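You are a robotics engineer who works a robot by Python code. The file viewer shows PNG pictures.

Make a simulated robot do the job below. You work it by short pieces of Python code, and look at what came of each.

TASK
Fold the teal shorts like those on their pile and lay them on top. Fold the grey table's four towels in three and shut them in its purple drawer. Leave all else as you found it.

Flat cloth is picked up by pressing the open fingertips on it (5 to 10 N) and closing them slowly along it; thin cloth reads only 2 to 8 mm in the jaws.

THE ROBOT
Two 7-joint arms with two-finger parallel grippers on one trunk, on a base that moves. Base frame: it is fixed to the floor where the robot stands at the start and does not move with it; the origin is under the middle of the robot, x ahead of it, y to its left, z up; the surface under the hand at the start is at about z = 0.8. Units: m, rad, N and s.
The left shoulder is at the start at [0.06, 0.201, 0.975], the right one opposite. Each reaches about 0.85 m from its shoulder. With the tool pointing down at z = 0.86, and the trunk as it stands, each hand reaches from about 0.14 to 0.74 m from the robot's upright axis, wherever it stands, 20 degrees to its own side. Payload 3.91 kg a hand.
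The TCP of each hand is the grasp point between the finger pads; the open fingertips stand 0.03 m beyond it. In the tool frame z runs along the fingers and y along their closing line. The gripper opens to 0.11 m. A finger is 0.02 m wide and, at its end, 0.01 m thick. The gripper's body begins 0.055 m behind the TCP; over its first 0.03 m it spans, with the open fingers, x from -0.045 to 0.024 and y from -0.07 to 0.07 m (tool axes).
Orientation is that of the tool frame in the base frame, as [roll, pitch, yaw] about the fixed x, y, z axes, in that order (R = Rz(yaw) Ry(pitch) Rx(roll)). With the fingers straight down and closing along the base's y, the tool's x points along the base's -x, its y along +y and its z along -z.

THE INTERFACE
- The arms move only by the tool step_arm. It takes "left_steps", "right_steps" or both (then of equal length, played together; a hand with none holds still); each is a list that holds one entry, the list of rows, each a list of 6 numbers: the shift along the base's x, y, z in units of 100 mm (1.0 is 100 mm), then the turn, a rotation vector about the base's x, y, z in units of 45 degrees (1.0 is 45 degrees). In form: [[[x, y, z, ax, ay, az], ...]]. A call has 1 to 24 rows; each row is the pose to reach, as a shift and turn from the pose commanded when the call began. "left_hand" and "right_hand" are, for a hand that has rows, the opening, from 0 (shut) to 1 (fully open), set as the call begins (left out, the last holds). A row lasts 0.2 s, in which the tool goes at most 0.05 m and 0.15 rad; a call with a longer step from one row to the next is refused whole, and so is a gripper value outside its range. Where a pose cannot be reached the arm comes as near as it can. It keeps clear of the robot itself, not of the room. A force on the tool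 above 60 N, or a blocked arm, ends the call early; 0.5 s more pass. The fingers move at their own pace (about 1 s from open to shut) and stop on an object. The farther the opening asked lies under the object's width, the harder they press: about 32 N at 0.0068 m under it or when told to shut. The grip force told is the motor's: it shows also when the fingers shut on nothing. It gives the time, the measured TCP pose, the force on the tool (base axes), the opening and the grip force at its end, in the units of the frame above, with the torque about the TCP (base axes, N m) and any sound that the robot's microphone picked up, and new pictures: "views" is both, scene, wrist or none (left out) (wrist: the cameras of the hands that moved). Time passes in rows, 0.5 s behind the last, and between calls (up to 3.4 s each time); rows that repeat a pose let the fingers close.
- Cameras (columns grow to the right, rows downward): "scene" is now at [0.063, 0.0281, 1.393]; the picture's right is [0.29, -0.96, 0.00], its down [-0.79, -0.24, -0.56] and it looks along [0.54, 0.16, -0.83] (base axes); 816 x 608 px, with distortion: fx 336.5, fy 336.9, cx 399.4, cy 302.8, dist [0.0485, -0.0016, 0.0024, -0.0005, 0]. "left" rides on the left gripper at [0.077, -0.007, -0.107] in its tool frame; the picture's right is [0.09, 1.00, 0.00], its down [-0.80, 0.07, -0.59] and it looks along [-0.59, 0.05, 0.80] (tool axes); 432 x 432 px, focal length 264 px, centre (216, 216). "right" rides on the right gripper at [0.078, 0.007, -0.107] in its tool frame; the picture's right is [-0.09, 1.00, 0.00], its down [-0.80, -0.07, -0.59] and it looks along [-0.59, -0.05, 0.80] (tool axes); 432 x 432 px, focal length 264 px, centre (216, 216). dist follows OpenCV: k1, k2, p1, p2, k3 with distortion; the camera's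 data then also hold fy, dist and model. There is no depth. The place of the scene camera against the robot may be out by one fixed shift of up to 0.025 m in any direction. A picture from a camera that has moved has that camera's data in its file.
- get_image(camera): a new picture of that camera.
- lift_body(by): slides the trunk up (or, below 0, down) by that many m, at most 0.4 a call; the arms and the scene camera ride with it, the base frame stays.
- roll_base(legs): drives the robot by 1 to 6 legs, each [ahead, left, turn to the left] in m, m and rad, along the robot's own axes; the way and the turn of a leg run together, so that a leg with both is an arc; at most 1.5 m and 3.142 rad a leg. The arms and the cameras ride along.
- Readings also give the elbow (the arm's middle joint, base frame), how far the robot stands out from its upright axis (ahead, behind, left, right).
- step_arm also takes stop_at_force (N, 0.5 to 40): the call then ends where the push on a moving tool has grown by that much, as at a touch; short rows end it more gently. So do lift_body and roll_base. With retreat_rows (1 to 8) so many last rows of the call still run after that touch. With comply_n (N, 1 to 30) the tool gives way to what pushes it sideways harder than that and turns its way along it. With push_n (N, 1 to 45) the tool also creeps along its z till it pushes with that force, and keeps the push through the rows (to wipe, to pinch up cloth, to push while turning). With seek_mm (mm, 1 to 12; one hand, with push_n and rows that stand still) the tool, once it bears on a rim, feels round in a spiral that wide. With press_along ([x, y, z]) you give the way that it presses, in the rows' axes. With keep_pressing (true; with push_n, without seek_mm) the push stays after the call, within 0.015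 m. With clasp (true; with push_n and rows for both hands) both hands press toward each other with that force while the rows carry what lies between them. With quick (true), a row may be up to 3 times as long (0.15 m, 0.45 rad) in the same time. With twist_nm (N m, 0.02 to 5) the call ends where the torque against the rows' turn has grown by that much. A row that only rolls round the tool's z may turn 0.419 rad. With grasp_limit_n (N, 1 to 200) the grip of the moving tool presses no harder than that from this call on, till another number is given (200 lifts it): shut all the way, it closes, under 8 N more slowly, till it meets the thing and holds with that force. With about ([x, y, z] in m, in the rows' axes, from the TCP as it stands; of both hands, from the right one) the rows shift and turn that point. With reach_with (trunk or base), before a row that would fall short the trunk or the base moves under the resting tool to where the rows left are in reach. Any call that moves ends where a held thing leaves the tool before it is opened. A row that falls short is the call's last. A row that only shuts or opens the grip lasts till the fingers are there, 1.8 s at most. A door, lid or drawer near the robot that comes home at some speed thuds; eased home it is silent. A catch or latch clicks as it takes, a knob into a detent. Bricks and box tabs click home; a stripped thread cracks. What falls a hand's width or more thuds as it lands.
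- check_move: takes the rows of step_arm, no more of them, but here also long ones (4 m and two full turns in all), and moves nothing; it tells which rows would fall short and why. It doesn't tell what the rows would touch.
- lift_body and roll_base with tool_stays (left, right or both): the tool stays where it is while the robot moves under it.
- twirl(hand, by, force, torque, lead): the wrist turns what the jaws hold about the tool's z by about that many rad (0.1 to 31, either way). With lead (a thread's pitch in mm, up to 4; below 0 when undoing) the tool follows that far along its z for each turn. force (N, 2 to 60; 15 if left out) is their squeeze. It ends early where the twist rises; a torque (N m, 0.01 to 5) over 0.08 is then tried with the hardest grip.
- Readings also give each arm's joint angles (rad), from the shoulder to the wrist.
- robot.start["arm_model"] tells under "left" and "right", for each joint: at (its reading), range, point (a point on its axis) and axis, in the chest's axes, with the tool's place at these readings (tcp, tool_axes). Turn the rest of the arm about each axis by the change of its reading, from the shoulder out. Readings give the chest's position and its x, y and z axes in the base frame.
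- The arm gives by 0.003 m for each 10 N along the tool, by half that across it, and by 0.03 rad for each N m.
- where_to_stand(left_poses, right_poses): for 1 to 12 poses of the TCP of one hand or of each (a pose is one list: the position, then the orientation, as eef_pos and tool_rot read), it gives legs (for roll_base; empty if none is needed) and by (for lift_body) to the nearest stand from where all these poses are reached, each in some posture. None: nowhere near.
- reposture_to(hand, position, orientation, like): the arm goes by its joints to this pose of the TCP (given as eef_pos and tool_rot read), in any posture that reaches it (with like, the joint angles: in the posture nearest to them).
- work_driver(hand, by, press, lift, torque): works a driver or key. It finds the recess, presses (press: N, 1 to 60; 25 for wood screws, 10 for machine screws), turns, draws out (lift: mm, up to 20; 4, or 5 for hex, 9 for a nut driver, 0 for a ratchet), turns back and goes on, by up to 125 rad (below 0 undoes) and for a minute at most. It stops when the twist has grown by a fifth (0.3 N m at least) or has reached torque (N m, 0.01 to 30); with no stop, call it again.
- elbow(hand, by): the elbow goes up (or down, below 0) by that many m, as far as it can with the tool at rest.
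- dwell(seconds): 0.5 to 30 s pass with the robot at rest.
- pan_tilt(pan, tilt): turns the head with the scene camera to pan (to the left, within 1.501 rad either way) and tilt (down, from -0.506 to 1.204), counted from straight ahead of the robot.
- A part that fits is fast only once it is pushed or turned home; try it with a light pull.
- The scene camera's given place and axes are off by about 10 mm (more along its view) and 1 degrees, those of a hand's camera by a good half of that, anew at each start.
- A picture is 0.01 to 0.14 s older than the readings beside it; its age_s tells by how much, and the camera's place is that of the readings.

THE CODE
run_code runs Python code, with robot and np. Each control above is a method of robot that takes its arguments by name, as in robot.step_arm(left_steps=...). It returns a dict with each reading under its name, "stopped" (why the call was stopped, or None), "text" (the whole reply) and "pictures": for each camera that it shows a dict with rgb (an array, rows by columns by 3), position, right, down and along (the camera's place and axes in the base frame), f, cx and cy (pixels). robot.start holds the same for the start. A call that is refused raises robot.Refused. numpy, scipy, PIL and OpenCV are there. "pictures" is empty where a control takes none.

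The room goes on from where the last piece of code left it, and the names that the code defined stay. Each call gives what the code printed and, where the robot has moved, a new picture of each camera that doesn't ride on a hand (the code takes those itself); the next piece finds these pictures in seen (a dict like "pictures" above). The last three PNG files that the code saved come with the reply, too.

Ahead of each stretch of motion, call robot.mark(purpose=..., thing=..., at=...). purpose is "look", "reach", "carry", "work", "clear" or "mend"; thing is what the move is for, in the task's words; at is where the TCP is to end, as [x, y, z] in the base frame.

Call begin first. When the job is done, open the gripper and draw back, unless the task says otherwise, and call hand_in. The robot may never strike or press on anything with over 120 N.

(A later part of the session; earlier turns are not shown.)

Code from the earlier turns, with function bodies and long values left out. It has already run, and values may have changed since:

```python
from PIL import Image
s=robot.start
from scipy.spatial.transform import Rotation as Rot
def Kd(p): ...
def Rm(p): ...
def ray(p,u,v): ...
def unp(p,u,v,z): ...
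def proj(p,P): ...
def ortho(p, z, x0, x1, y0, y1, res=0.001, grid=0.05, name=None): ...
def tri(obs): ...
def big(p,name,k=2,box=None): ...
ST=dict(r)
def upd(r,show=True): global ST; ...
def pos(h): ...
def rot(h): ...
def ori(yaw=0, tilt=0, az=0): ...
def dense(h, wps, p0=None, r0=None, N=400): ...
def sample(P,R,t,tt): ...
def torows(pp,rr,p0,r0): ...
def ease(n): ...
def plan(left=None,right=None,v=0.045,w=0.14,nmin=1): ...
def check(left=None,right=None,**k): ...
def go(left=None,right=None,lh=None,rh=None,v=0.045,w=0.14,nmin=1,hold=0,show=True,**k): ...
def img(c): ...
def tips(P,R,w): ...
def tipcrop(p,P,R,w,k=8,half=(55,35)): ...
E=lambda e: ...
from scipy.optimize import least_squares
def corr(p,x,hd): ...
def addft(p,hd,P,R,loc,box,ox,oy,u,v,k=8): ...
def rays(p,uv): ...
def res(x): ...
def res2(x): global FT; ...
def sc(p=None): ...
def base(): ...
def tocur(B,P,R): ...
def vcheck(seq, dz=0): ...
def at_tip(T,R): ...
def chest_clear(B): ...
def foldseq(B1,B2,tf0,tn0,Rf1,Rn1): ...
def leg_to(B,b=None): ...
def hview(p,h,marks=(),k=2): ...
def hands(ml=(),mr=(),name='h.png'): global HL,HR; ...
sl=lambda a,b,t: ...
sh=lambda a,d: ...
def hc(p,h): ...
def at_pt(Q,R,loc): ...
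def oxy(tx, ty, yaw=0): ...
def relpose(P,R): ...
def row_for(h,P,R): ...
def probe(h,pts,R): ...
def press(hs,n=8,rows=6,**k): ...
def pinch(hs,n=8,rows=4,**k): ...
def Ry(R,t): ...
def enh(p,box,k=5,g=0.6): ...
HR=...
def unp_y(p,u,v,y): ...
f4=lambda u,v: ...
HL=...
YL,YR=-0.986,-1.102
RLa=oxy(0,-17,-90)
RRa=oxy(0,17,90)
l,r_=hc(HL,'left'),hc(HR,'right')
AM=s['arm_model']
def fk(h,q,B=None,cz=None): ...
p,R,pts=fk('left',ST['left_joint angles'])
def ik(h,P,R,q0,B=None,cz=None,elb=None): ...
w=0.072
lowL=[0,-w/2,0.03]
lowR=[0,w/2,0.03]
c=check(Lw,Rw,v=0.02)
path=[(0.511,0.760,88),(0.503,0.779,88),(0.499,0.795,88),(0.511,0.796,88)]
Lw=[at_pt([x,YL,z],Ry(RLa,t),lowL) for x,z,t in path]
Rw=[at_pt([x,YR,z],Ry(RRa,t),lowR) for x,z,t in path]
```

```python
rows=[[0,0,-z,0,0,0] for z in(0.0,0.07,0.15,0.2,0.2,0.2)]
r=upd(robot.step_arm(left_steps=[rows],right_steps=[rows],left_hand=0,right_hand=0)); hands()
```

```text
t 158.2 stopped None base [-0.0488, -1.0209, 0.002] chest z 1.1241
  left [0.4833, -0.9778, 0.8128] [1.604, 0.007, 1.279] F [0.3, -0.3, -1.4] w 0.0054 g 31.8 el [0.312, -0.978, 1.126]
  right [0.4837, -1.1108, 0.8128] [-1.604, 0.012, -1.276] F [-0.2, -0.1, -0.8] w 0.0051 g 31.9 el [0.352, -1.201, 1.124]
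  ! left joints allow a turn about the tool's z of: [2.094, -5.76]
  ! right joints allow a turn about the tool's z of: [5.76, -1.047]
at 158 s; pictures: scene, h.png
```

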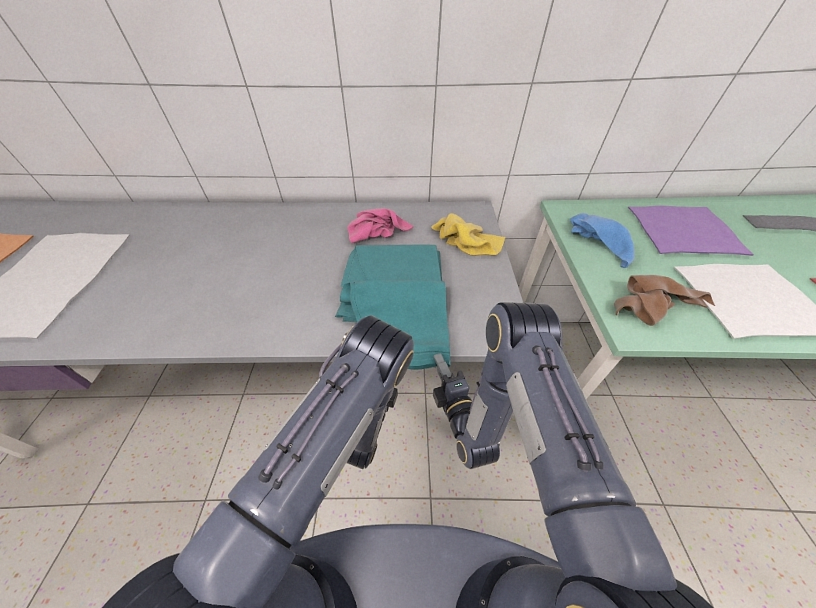

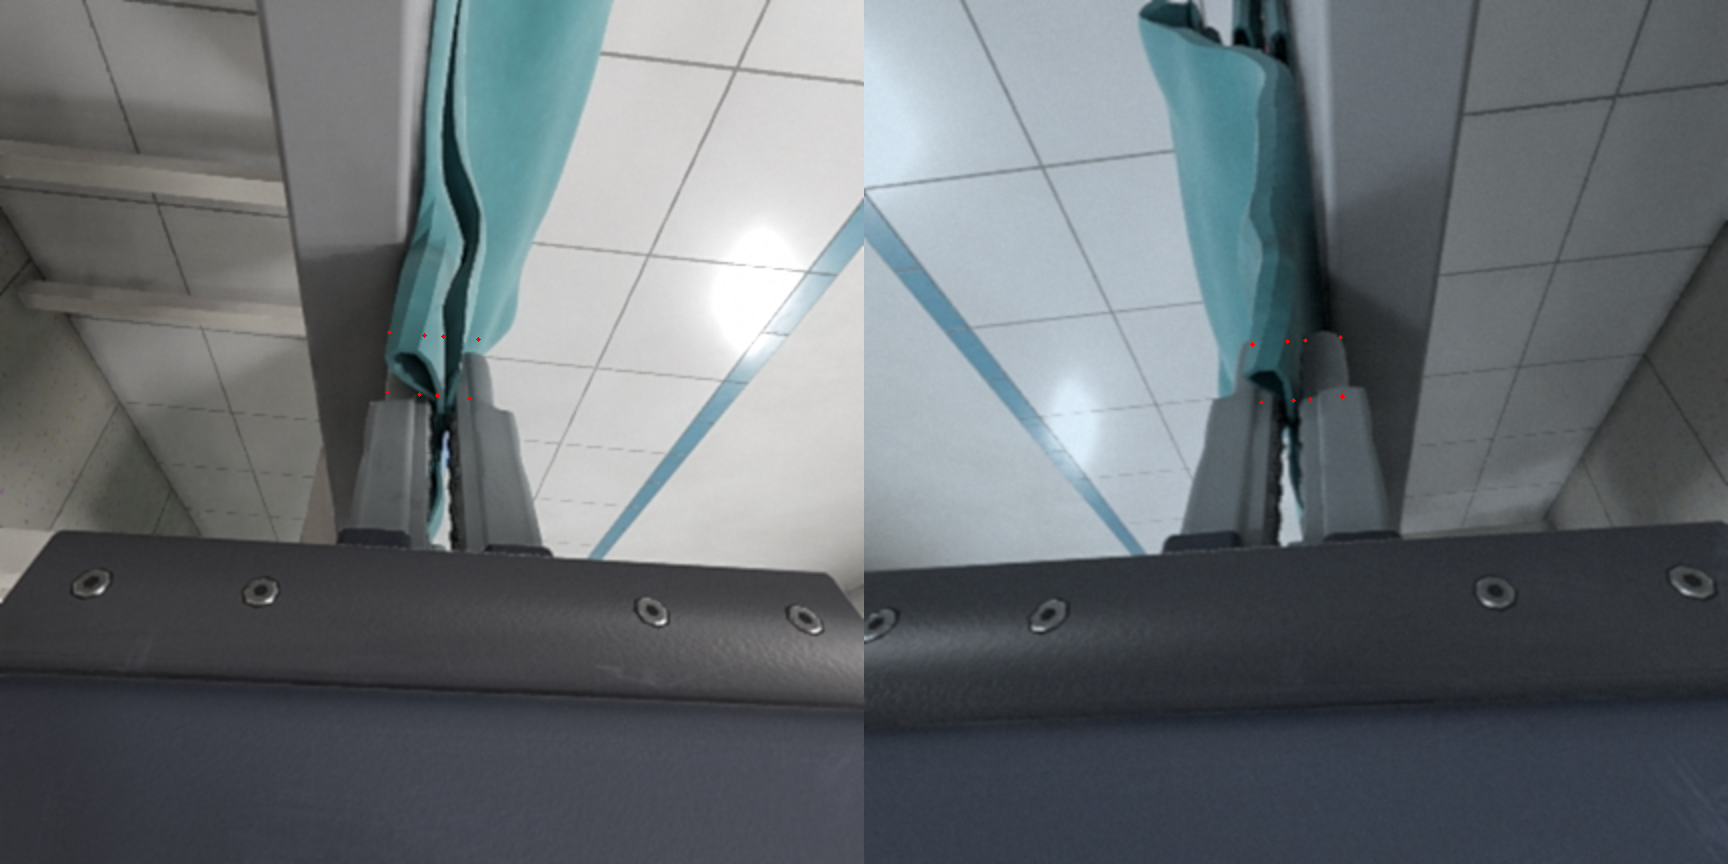

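```python
path=[(0.53,0.88,78),(0.58,1.06,58),(0.56,1.32,48)]
Lw=[at_tip([x,YL+0.001,z],Ry(RLa,t)) for x,z,t in path];Rw=[at_tip([x,YR+0.002,z],Ry(RRa,t)) for x,z,t in path]
c=check(Lw,Rw,v=0.04)
if 'every row' in c['text']:
    go(Lw,Rw,v=0.04); hands()
```

```text
n 16 every row is in reach
t 161.9 stopped None base [-0.0488, -1.0209, 0.002] chest z 1.1245
  left [0.5387, -0.9761, 1.339] [2.278, 0.201, 1.351] F [0.5, -0.2, -2.8] w 0.0054 g 32.1 el [0.107, -0.786, 1.448]
  right [0.539, -1.1081, 1.34] [-2.279, 0.19, -1.347] F [0.0, 0.2, -1.1] w 0.0051 g 32.0 el [0.093, -1.26, 1.451]
  ! left joints allow a turn about the tool's z of: [1.92, -4.887]
  ! right joints allow a turn about the tool's z of: [5.061, -1.745]
at 163 s; pictures: scene, h.png
```

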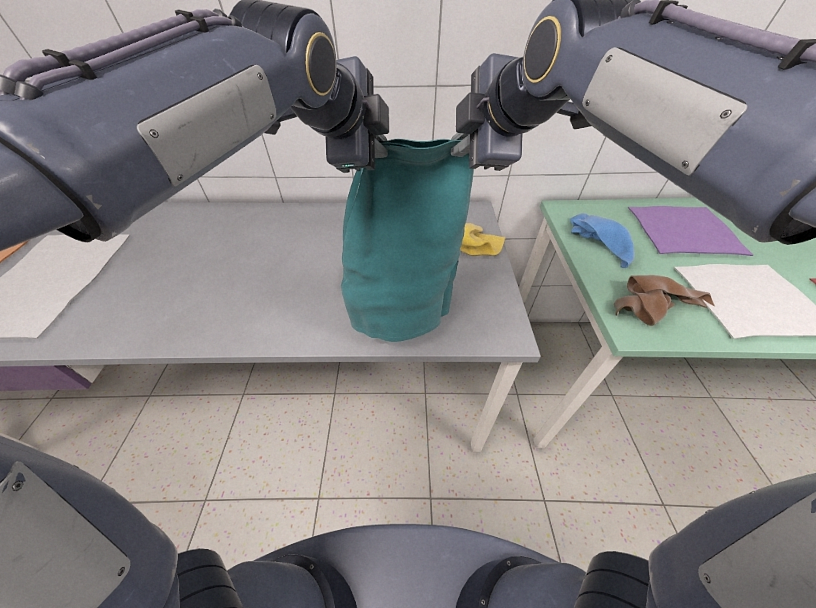

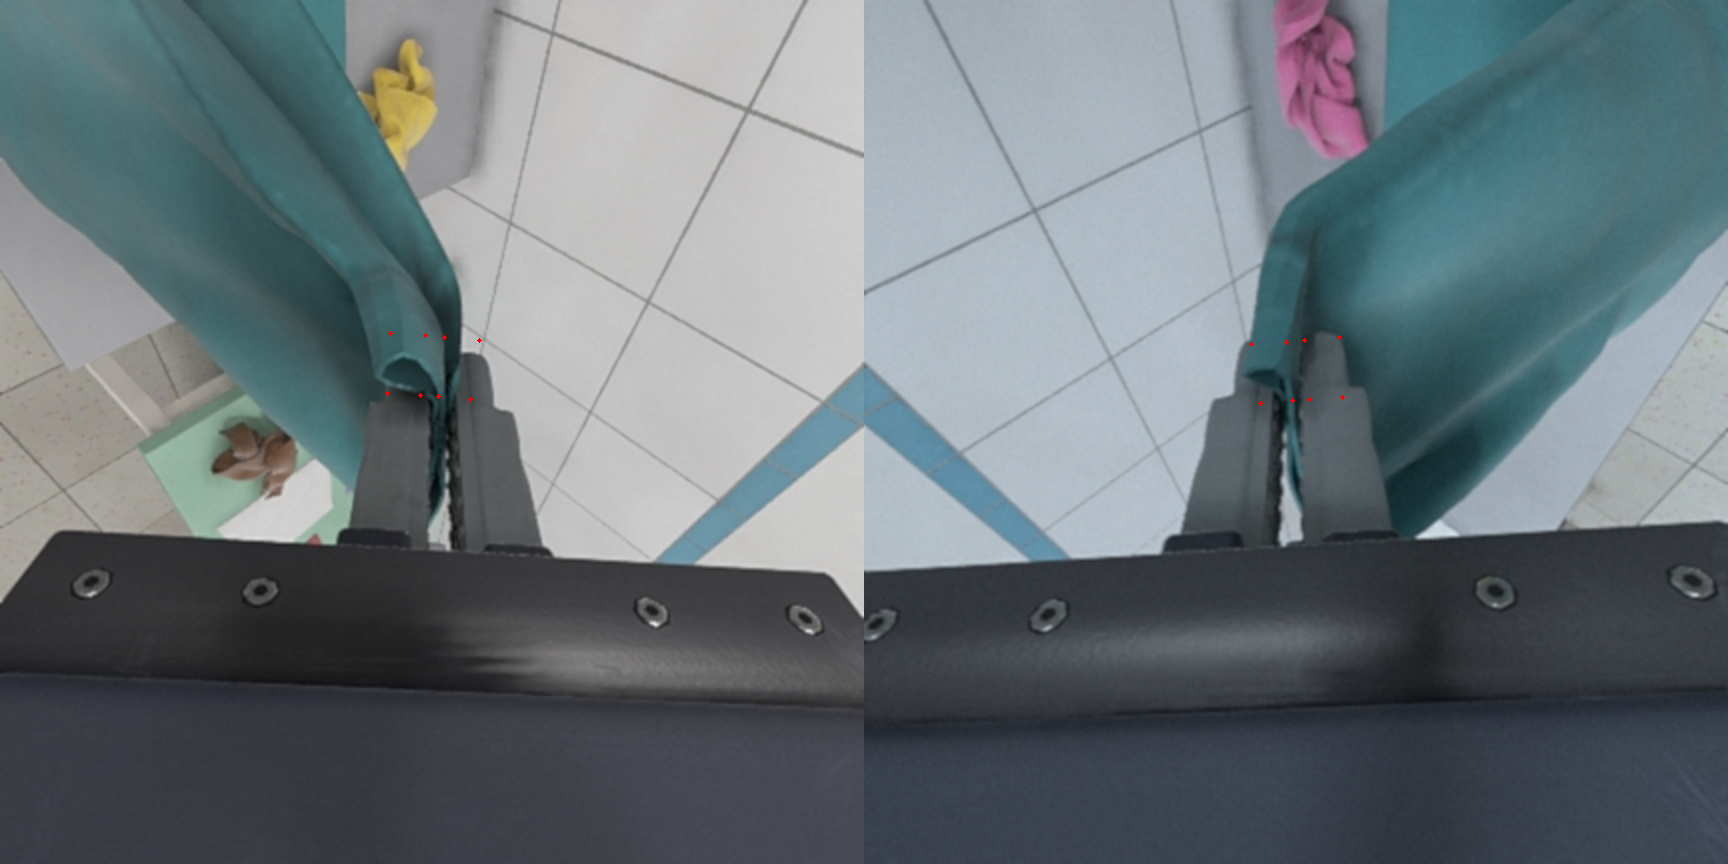

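```python
path=[(0.585,1.265,48),(0.64,1.222,50)]
Lw=[at_tip([x,YL+0.001,z],Ry(RLa,t)) for x,z,t in path];Rw=[at_tip([x,YR+0.002,z],Ry(RRa,t)) for x,z,t in path]
c=check(Lw,Rw,v=0.03)
if 'every row' in c['text']:
    robot.mark(purpose='carry',thing='the teal shorts',at=[0.68,YL,0.87])
    go(Lw,Rw,v=0.03,show=False)
    r=upd(robot.roll_base(legs=[leg_to((0.14,-1.02,0))]))
    C19=sc(); big(C19,'a.png',4,(280,120,560,420)); ortho(C19,0.834,0.55,1.0,-1.2,-0.78,res=0.0005,name='o.png');
```

```text
n 6 every row is in reach
t 169.6 stopped None base [0.1448, -1.0198, -0.006] chest z 1.1253
  left [0.8062, -0.9778, 1.2398] [2.253, 0.188, 1.337] F [-0.4, 0.2, -2.4] w 0.0054 g 32.2 el [0.364, -0.811, 1.421]
  right [0.8052, -1.1113, 1.2391] [-2.255, 0.194, -1.346] F [0.1, 0.4, -1.5] w 0.0051 g 32.0 el [0.354, -1.242, 1.426]
at 170 s; pictures: scene, a.png, o.png
```

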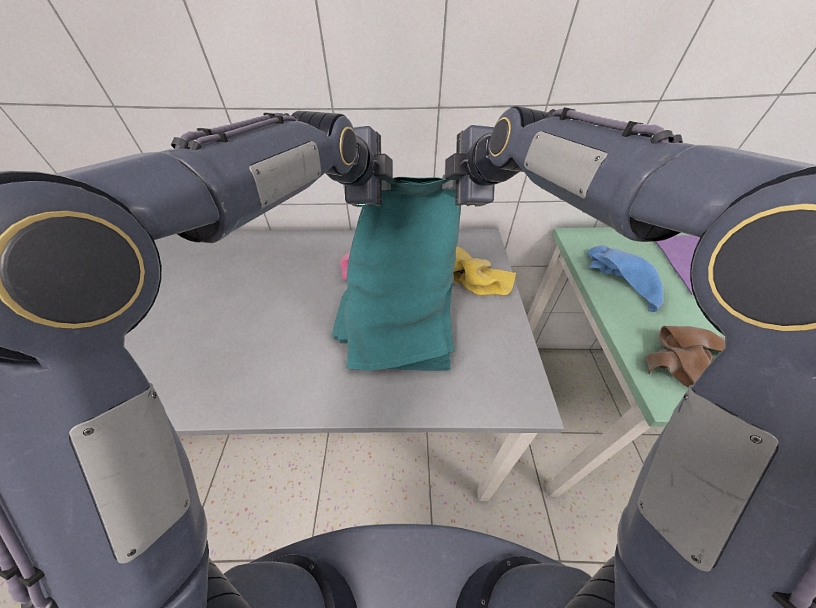

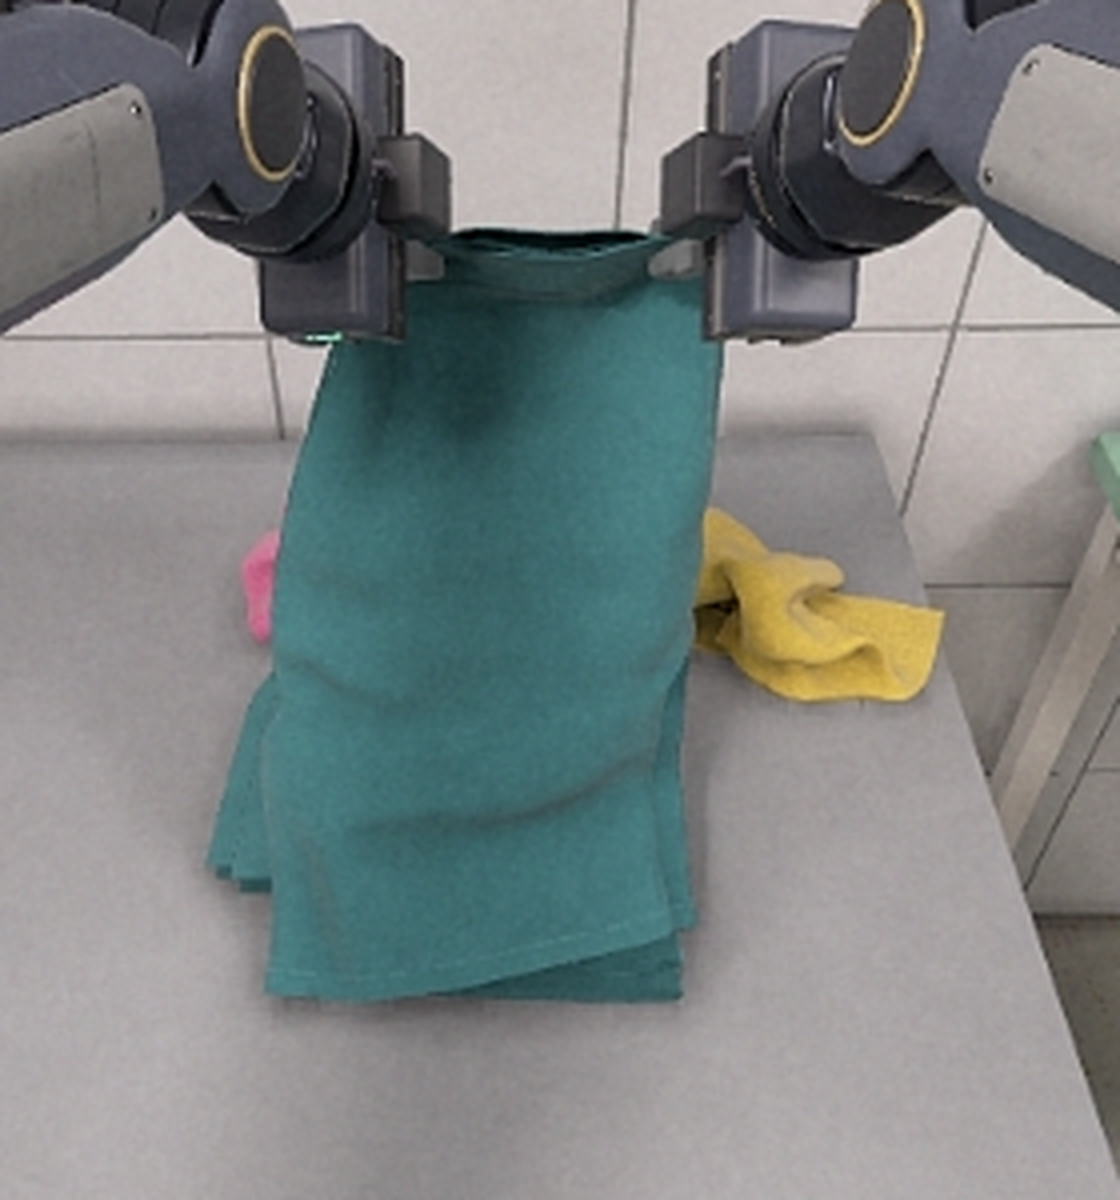

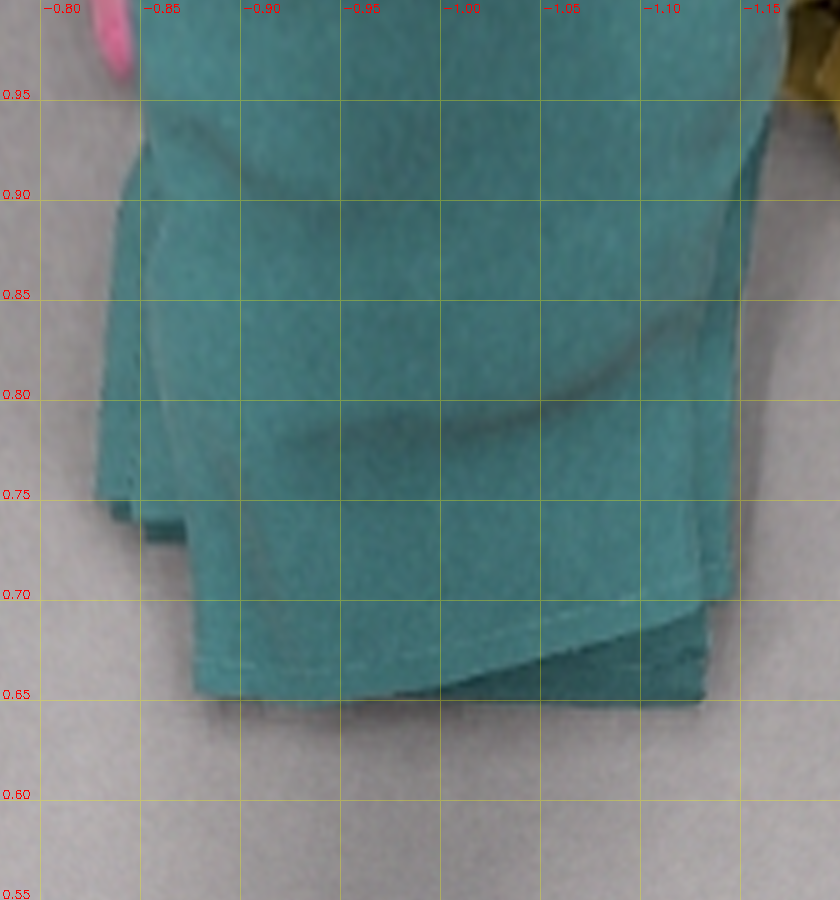

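```python
Lw=[at_tip([0.885,YL+0.034,1.238],Ry(RLa,50))];Rw=[at_tip([0.88,YR+0.037,1.220],Ry(RRa,50))]
rr=Rot.from_euler('x',8,degrees=True)
Lw=[at_tip([0.885,YL+0.034,1.238],rr*Ry(RLa,50))];Rw=[at_tip([0.88,YR+0.037,1.220],rr*Ry(RRa,50))]
c=check(Lw,Rw,v=0.025)
if 'every row' in c['text']:
    go(Lw,Rw,v=0.025)
    C19=sc(); big(C19,'a.png',4,(280,120,560,420)); ortho(C19,0.834,0.55,1.0,-1.2,-0.78,res=0.0005,name='o.png');
```

```text
n 3 every row is in reach
t 171.8 stopped None base [0.1447, -1.0198, -0.006] chest z 1.1254
  left [0.8623, -0.9457, 1.2571] [2.276, 0.056, 1.347] F [0.3, 0.0, -3.0] w 0.0054 g 31.8 el [0.406, -0.822, 1.394]
  right [0.8569, -1.0762, 1.2375] [-2.21, 0.321, -1.332] F [0.0, -0.1, -1.4] w 0.0051 g 32.0 el [0.402, -1.23, 1.396]
  ! left joints allow a turn about the tool's z of: [1.745, -5.061]
  ! right joints allow a turn about the tool's z of: [5.061, -1.92]
at 172 s; pictures: scene, a.png, o.png
```

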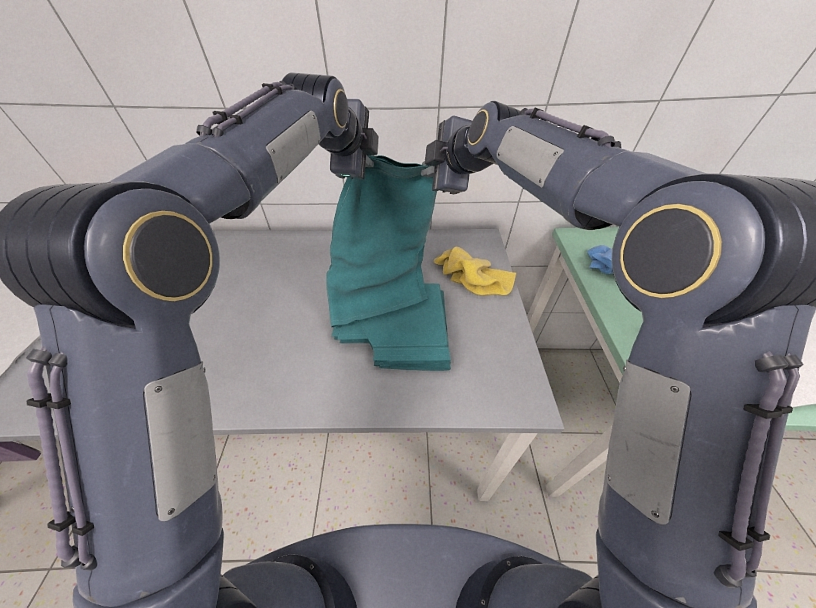

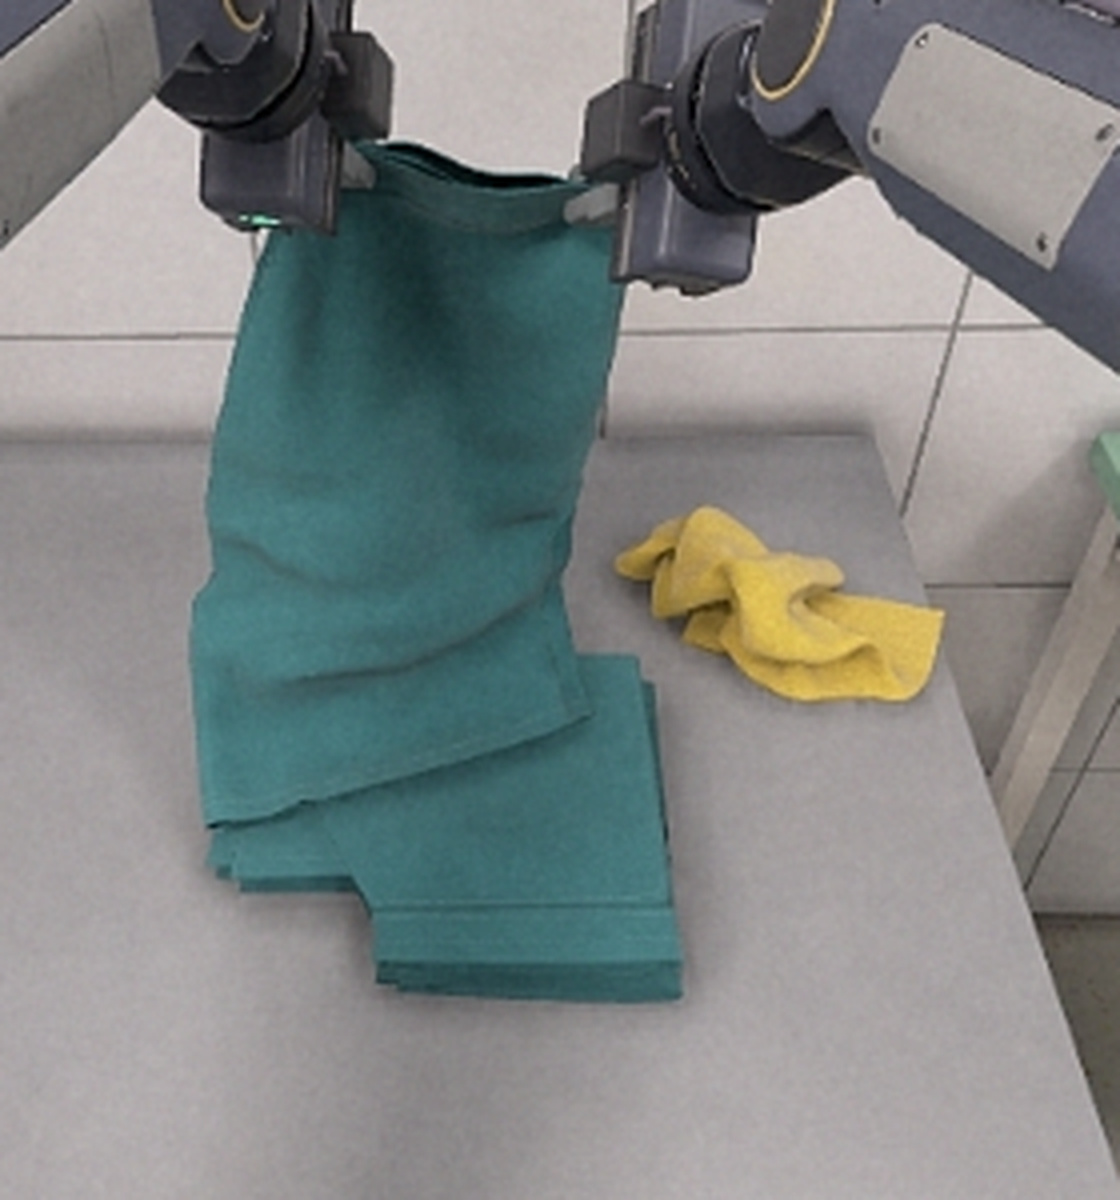

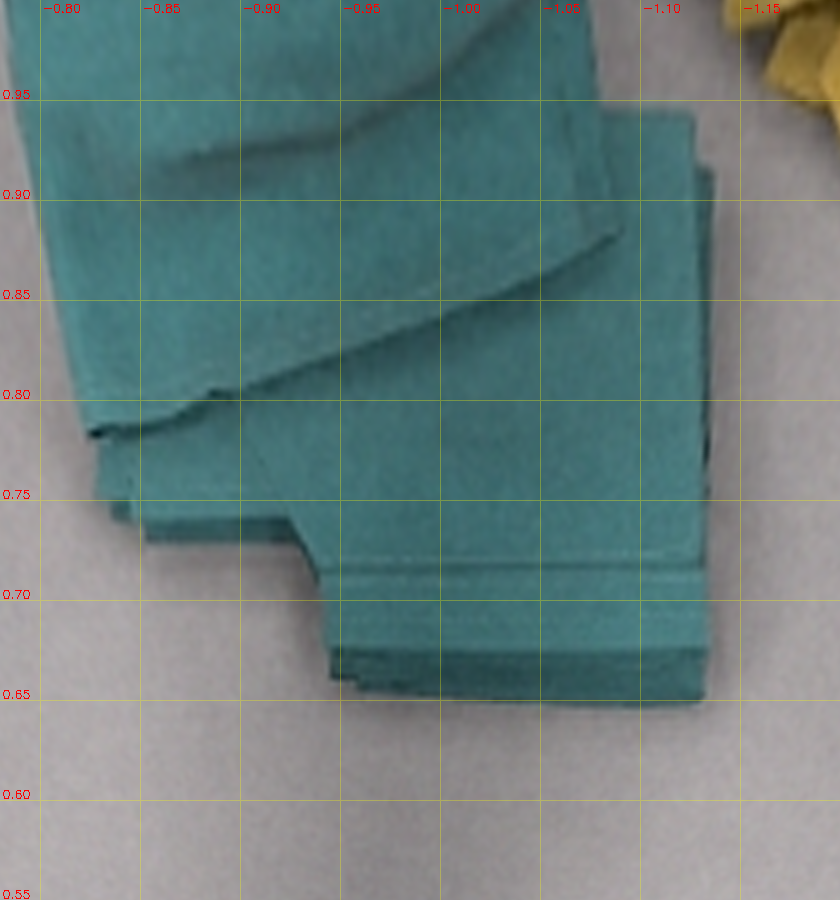

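```python
robot.mark(purpose='mend',thing='the teal shorts',at=[0.73,-0.96,1.28])
d=np.array([-0.015,0,0.04])
go([(pos('left')+d,None)],[(pos('right')+d,None)],v=0.02,show=False); A1=sc(); pA=pos('right')
d=np.array([-0.125,-0.015,0.0])
go([(pos('left')+d,None)],[(pos('right')+d,None)],v=0.025); A2=sc(); pB=pos('right')
big(A1,'a.png',5,(290,220,490,400));big(A2,'b.png',5,(290,220,490,400))
Image.fromarray(np.hstack([np.array(Image.open('a.png')),np.array(Image.open('b.png'))])).save('a.png')
import os; os.remove('b.png')
```

```text
t 176.2 stopped None base [0.1447, -1.0198, -0.006] chest z 1.1254
  left [0.7229, -0.9608, 1.2972] [2.274, 0.056, 1.347] F [0.3, 0.1, -2.6] w 0.0054 g 32.0 el [0.288, -0.786, 1.451]
  right [0.7176, -1.0916, 1.2769] [-2.217, 0.321, -1.333] F [0.1, 0.1, -1.3] w 0.0051 g 32.0 el [0.278, -1.276, 1.45]
  ! left joints allow a turn about the tool's z of: [1.92, -5.061]
  ! right joints allow a turn about the tool's z of: [5.236, -2.269]
at 177 s; pictures: scene, a.png
```

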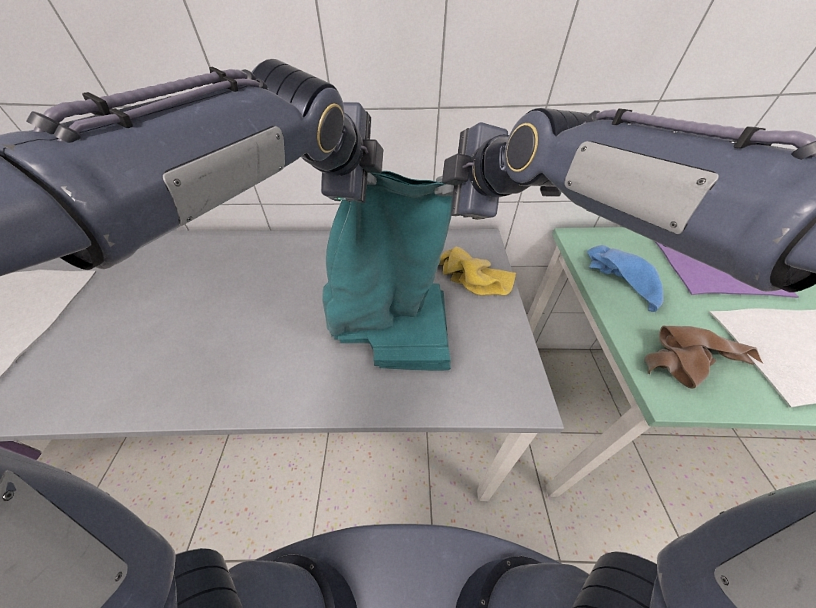

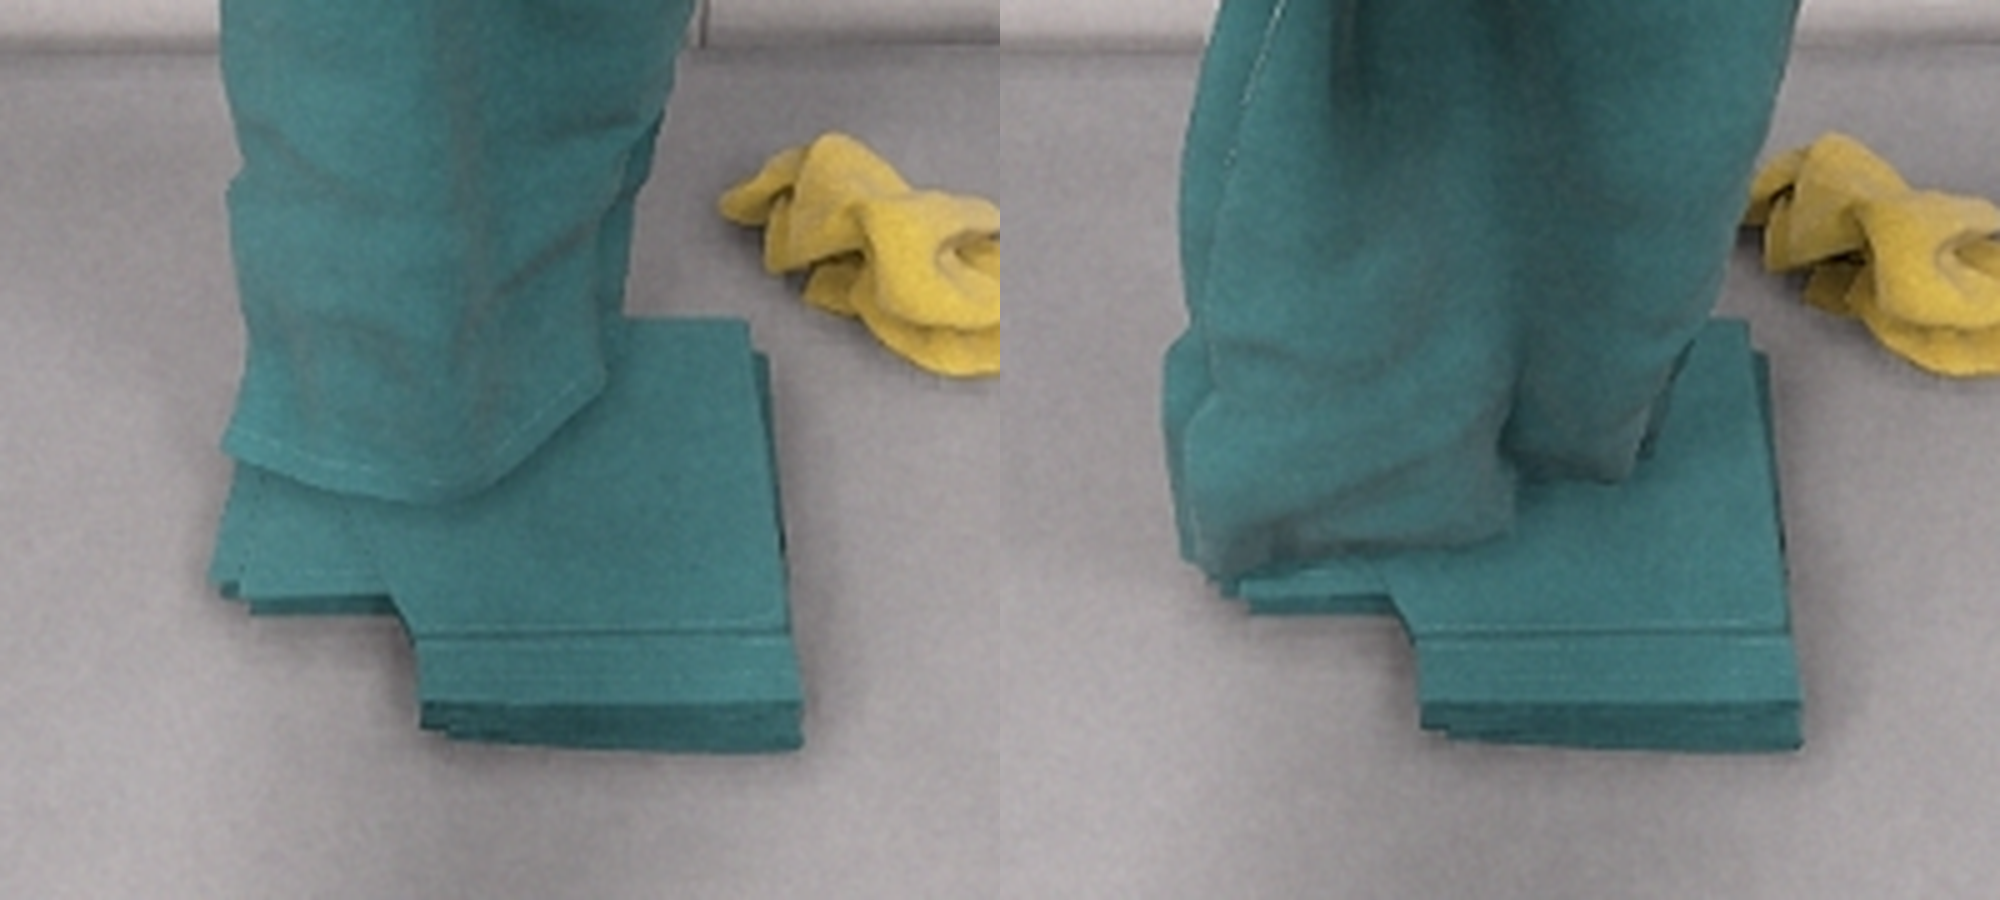

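```python
A2b=sc()
d=np.array([-0.02,0,0.07])
go([(pos('left')+d,None)],[(pos('right')+d,None)],v=0.025); A3=sc(); pC=pos('right')
Image.fromarray(np.hstack([enh(A2b,(290,150,490,400),4.5,0.8),enh(A3,(290,150,490,400),4.5,0.8)])).save('a.png')
hands()
```

```text
t 179.2 stopped None base [0.1447, -1.0198, -0.006] chest z 1.125
  left [0.702, -0.9608, 1.3668] [2.274, 0.056, 1.347] F [0.8, 0.4, -3.1] w 0.0054 g 31.6 el [0.274, -0.779, 1.453]
  right [0.6963, -1.0914, 1.3474] [-2.217, 0.321, -1.333] F [-0.2, 0.0, -1.2] w 0.0051 g 32.0 el [0.254, -1.282, 1.453]
  ! left joints allow a turn about the tool's z of: [1.92, -5.061]
  ! right joints allow a turn about the tool's z of: [5.061, -1.745]
at 181 s; pictures: scene, a.png, h.png
```

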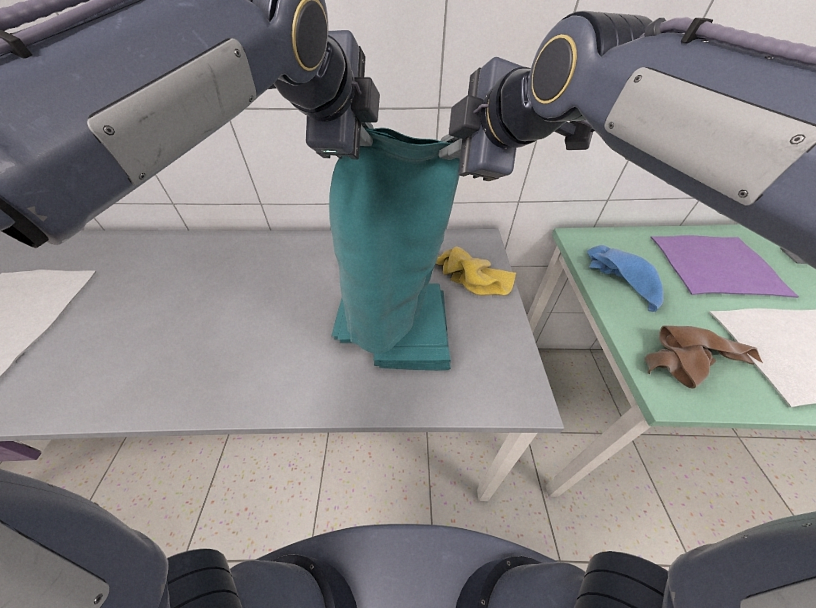

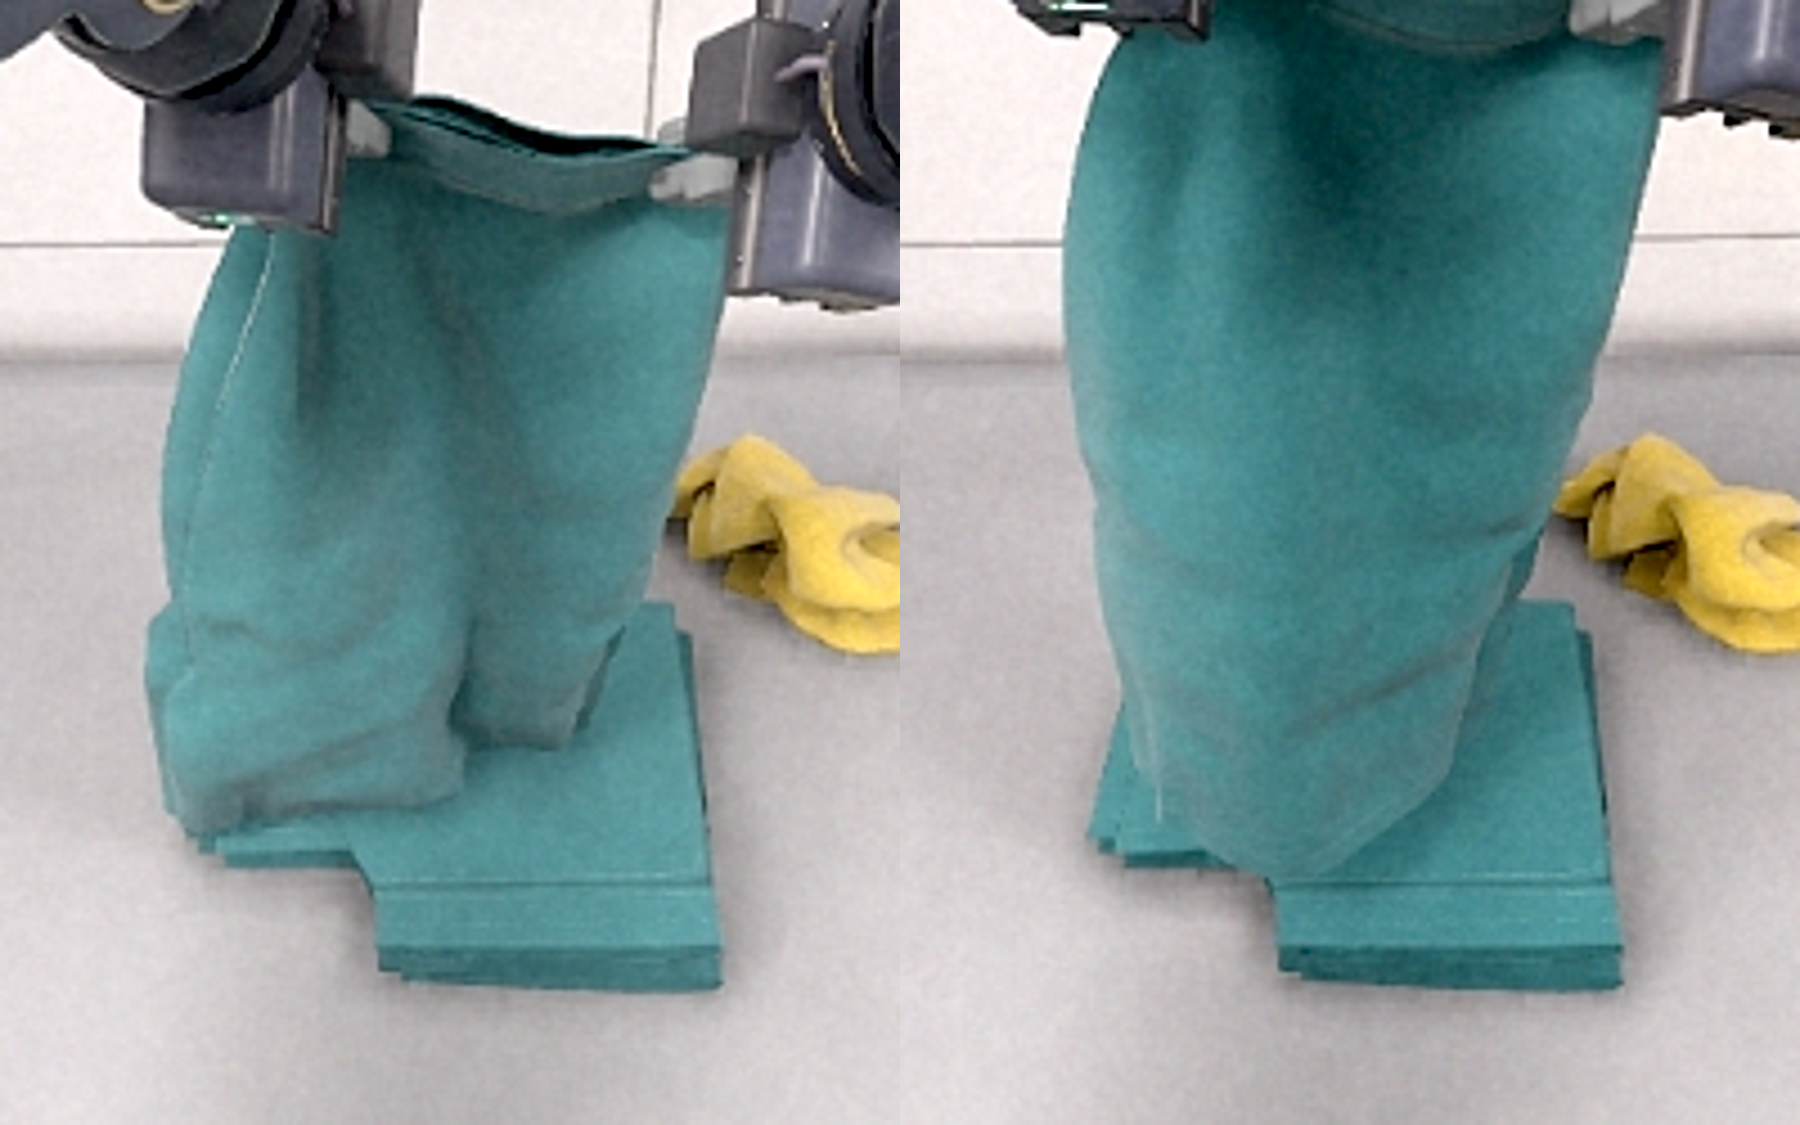

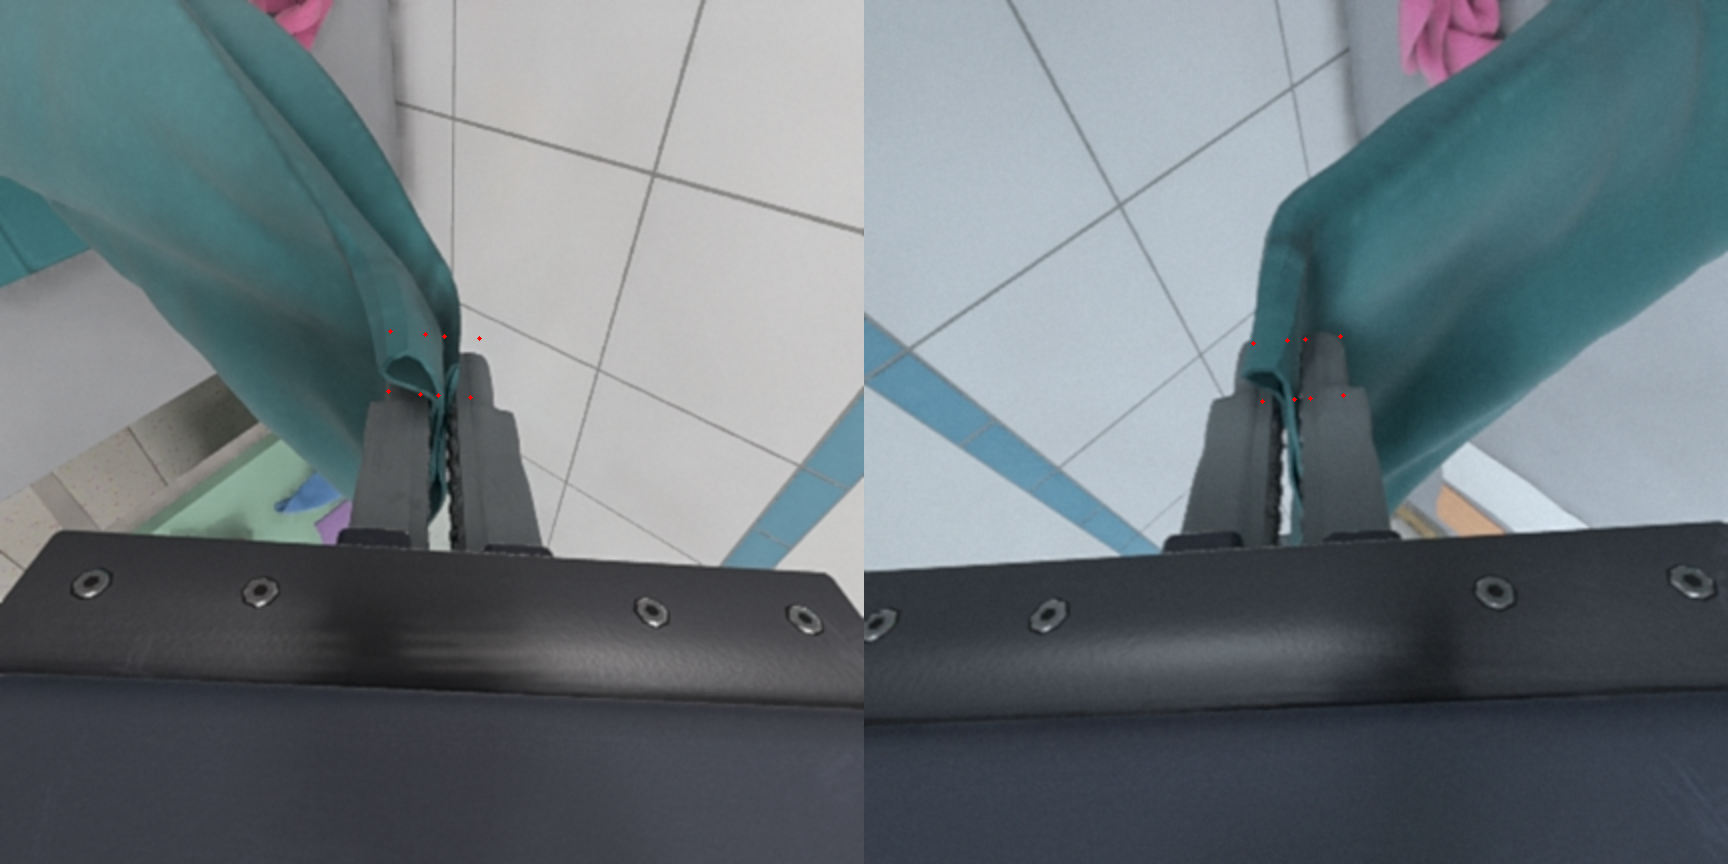

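```python
RL5,RR5=rot('left'),rot('right')
def pair(x,y,z,RL=None,RR=None,dl=(0.008,0.1135,0.016)):
    return at_tip(np.array([x,y,z])+dl,RL or RL5),at_tip([x,y,z],RR or RR5)
W=[pair(0.60,-1.045,1.32),pair(0.59,-1.04,1.27),pair(0.66,-1.045,1.205),pair(0.78,-1.06,1.165)]
Lw=[a for a,b in W];Rw=[b for a,b in W]
c=check(Lw,Rw,v=0.025)
if 'every row' in c['text']:
    robot.mark(purpose='carry',thing='the teal shorts',at=[0.68,-0.986,0.87])
    go(Lw,Rw,v=0.025)
    C19=sc(); big(C19,'a.png',4,(280,150,560,450)); ortho(C19,0.815,0.5,1.0,-1.2,-0.75,res=0.0005,name='o.png');
```

```text
n 22 every row is in reach
t 190.1 stopped None base [0.1447, -1.0198, -0.006] chest z 1.1255
  left [0.7662, -0.9406, 1.2018] [2.274, 0.056, 1.347] F [-0.2, 0.4, -2.2] w 0.0054 g 32.3 el [0.336, -0.794, 1.435]
  right [0.7581, -1.0711, 1.1824] [-2.217, 0.321, -1.333] F [-0.1, 0.1, -1.1] w 0.0051 g 31.4 el [0.35, -1.279, 1.423]
  ! left joints allow a turn about the tool's z of: [2.094, -5.411]
  ! right joints allow a turn about the tool's z of: [5.411, -2.443]
at 190 s; pictures: scene, a.png, o.png
```

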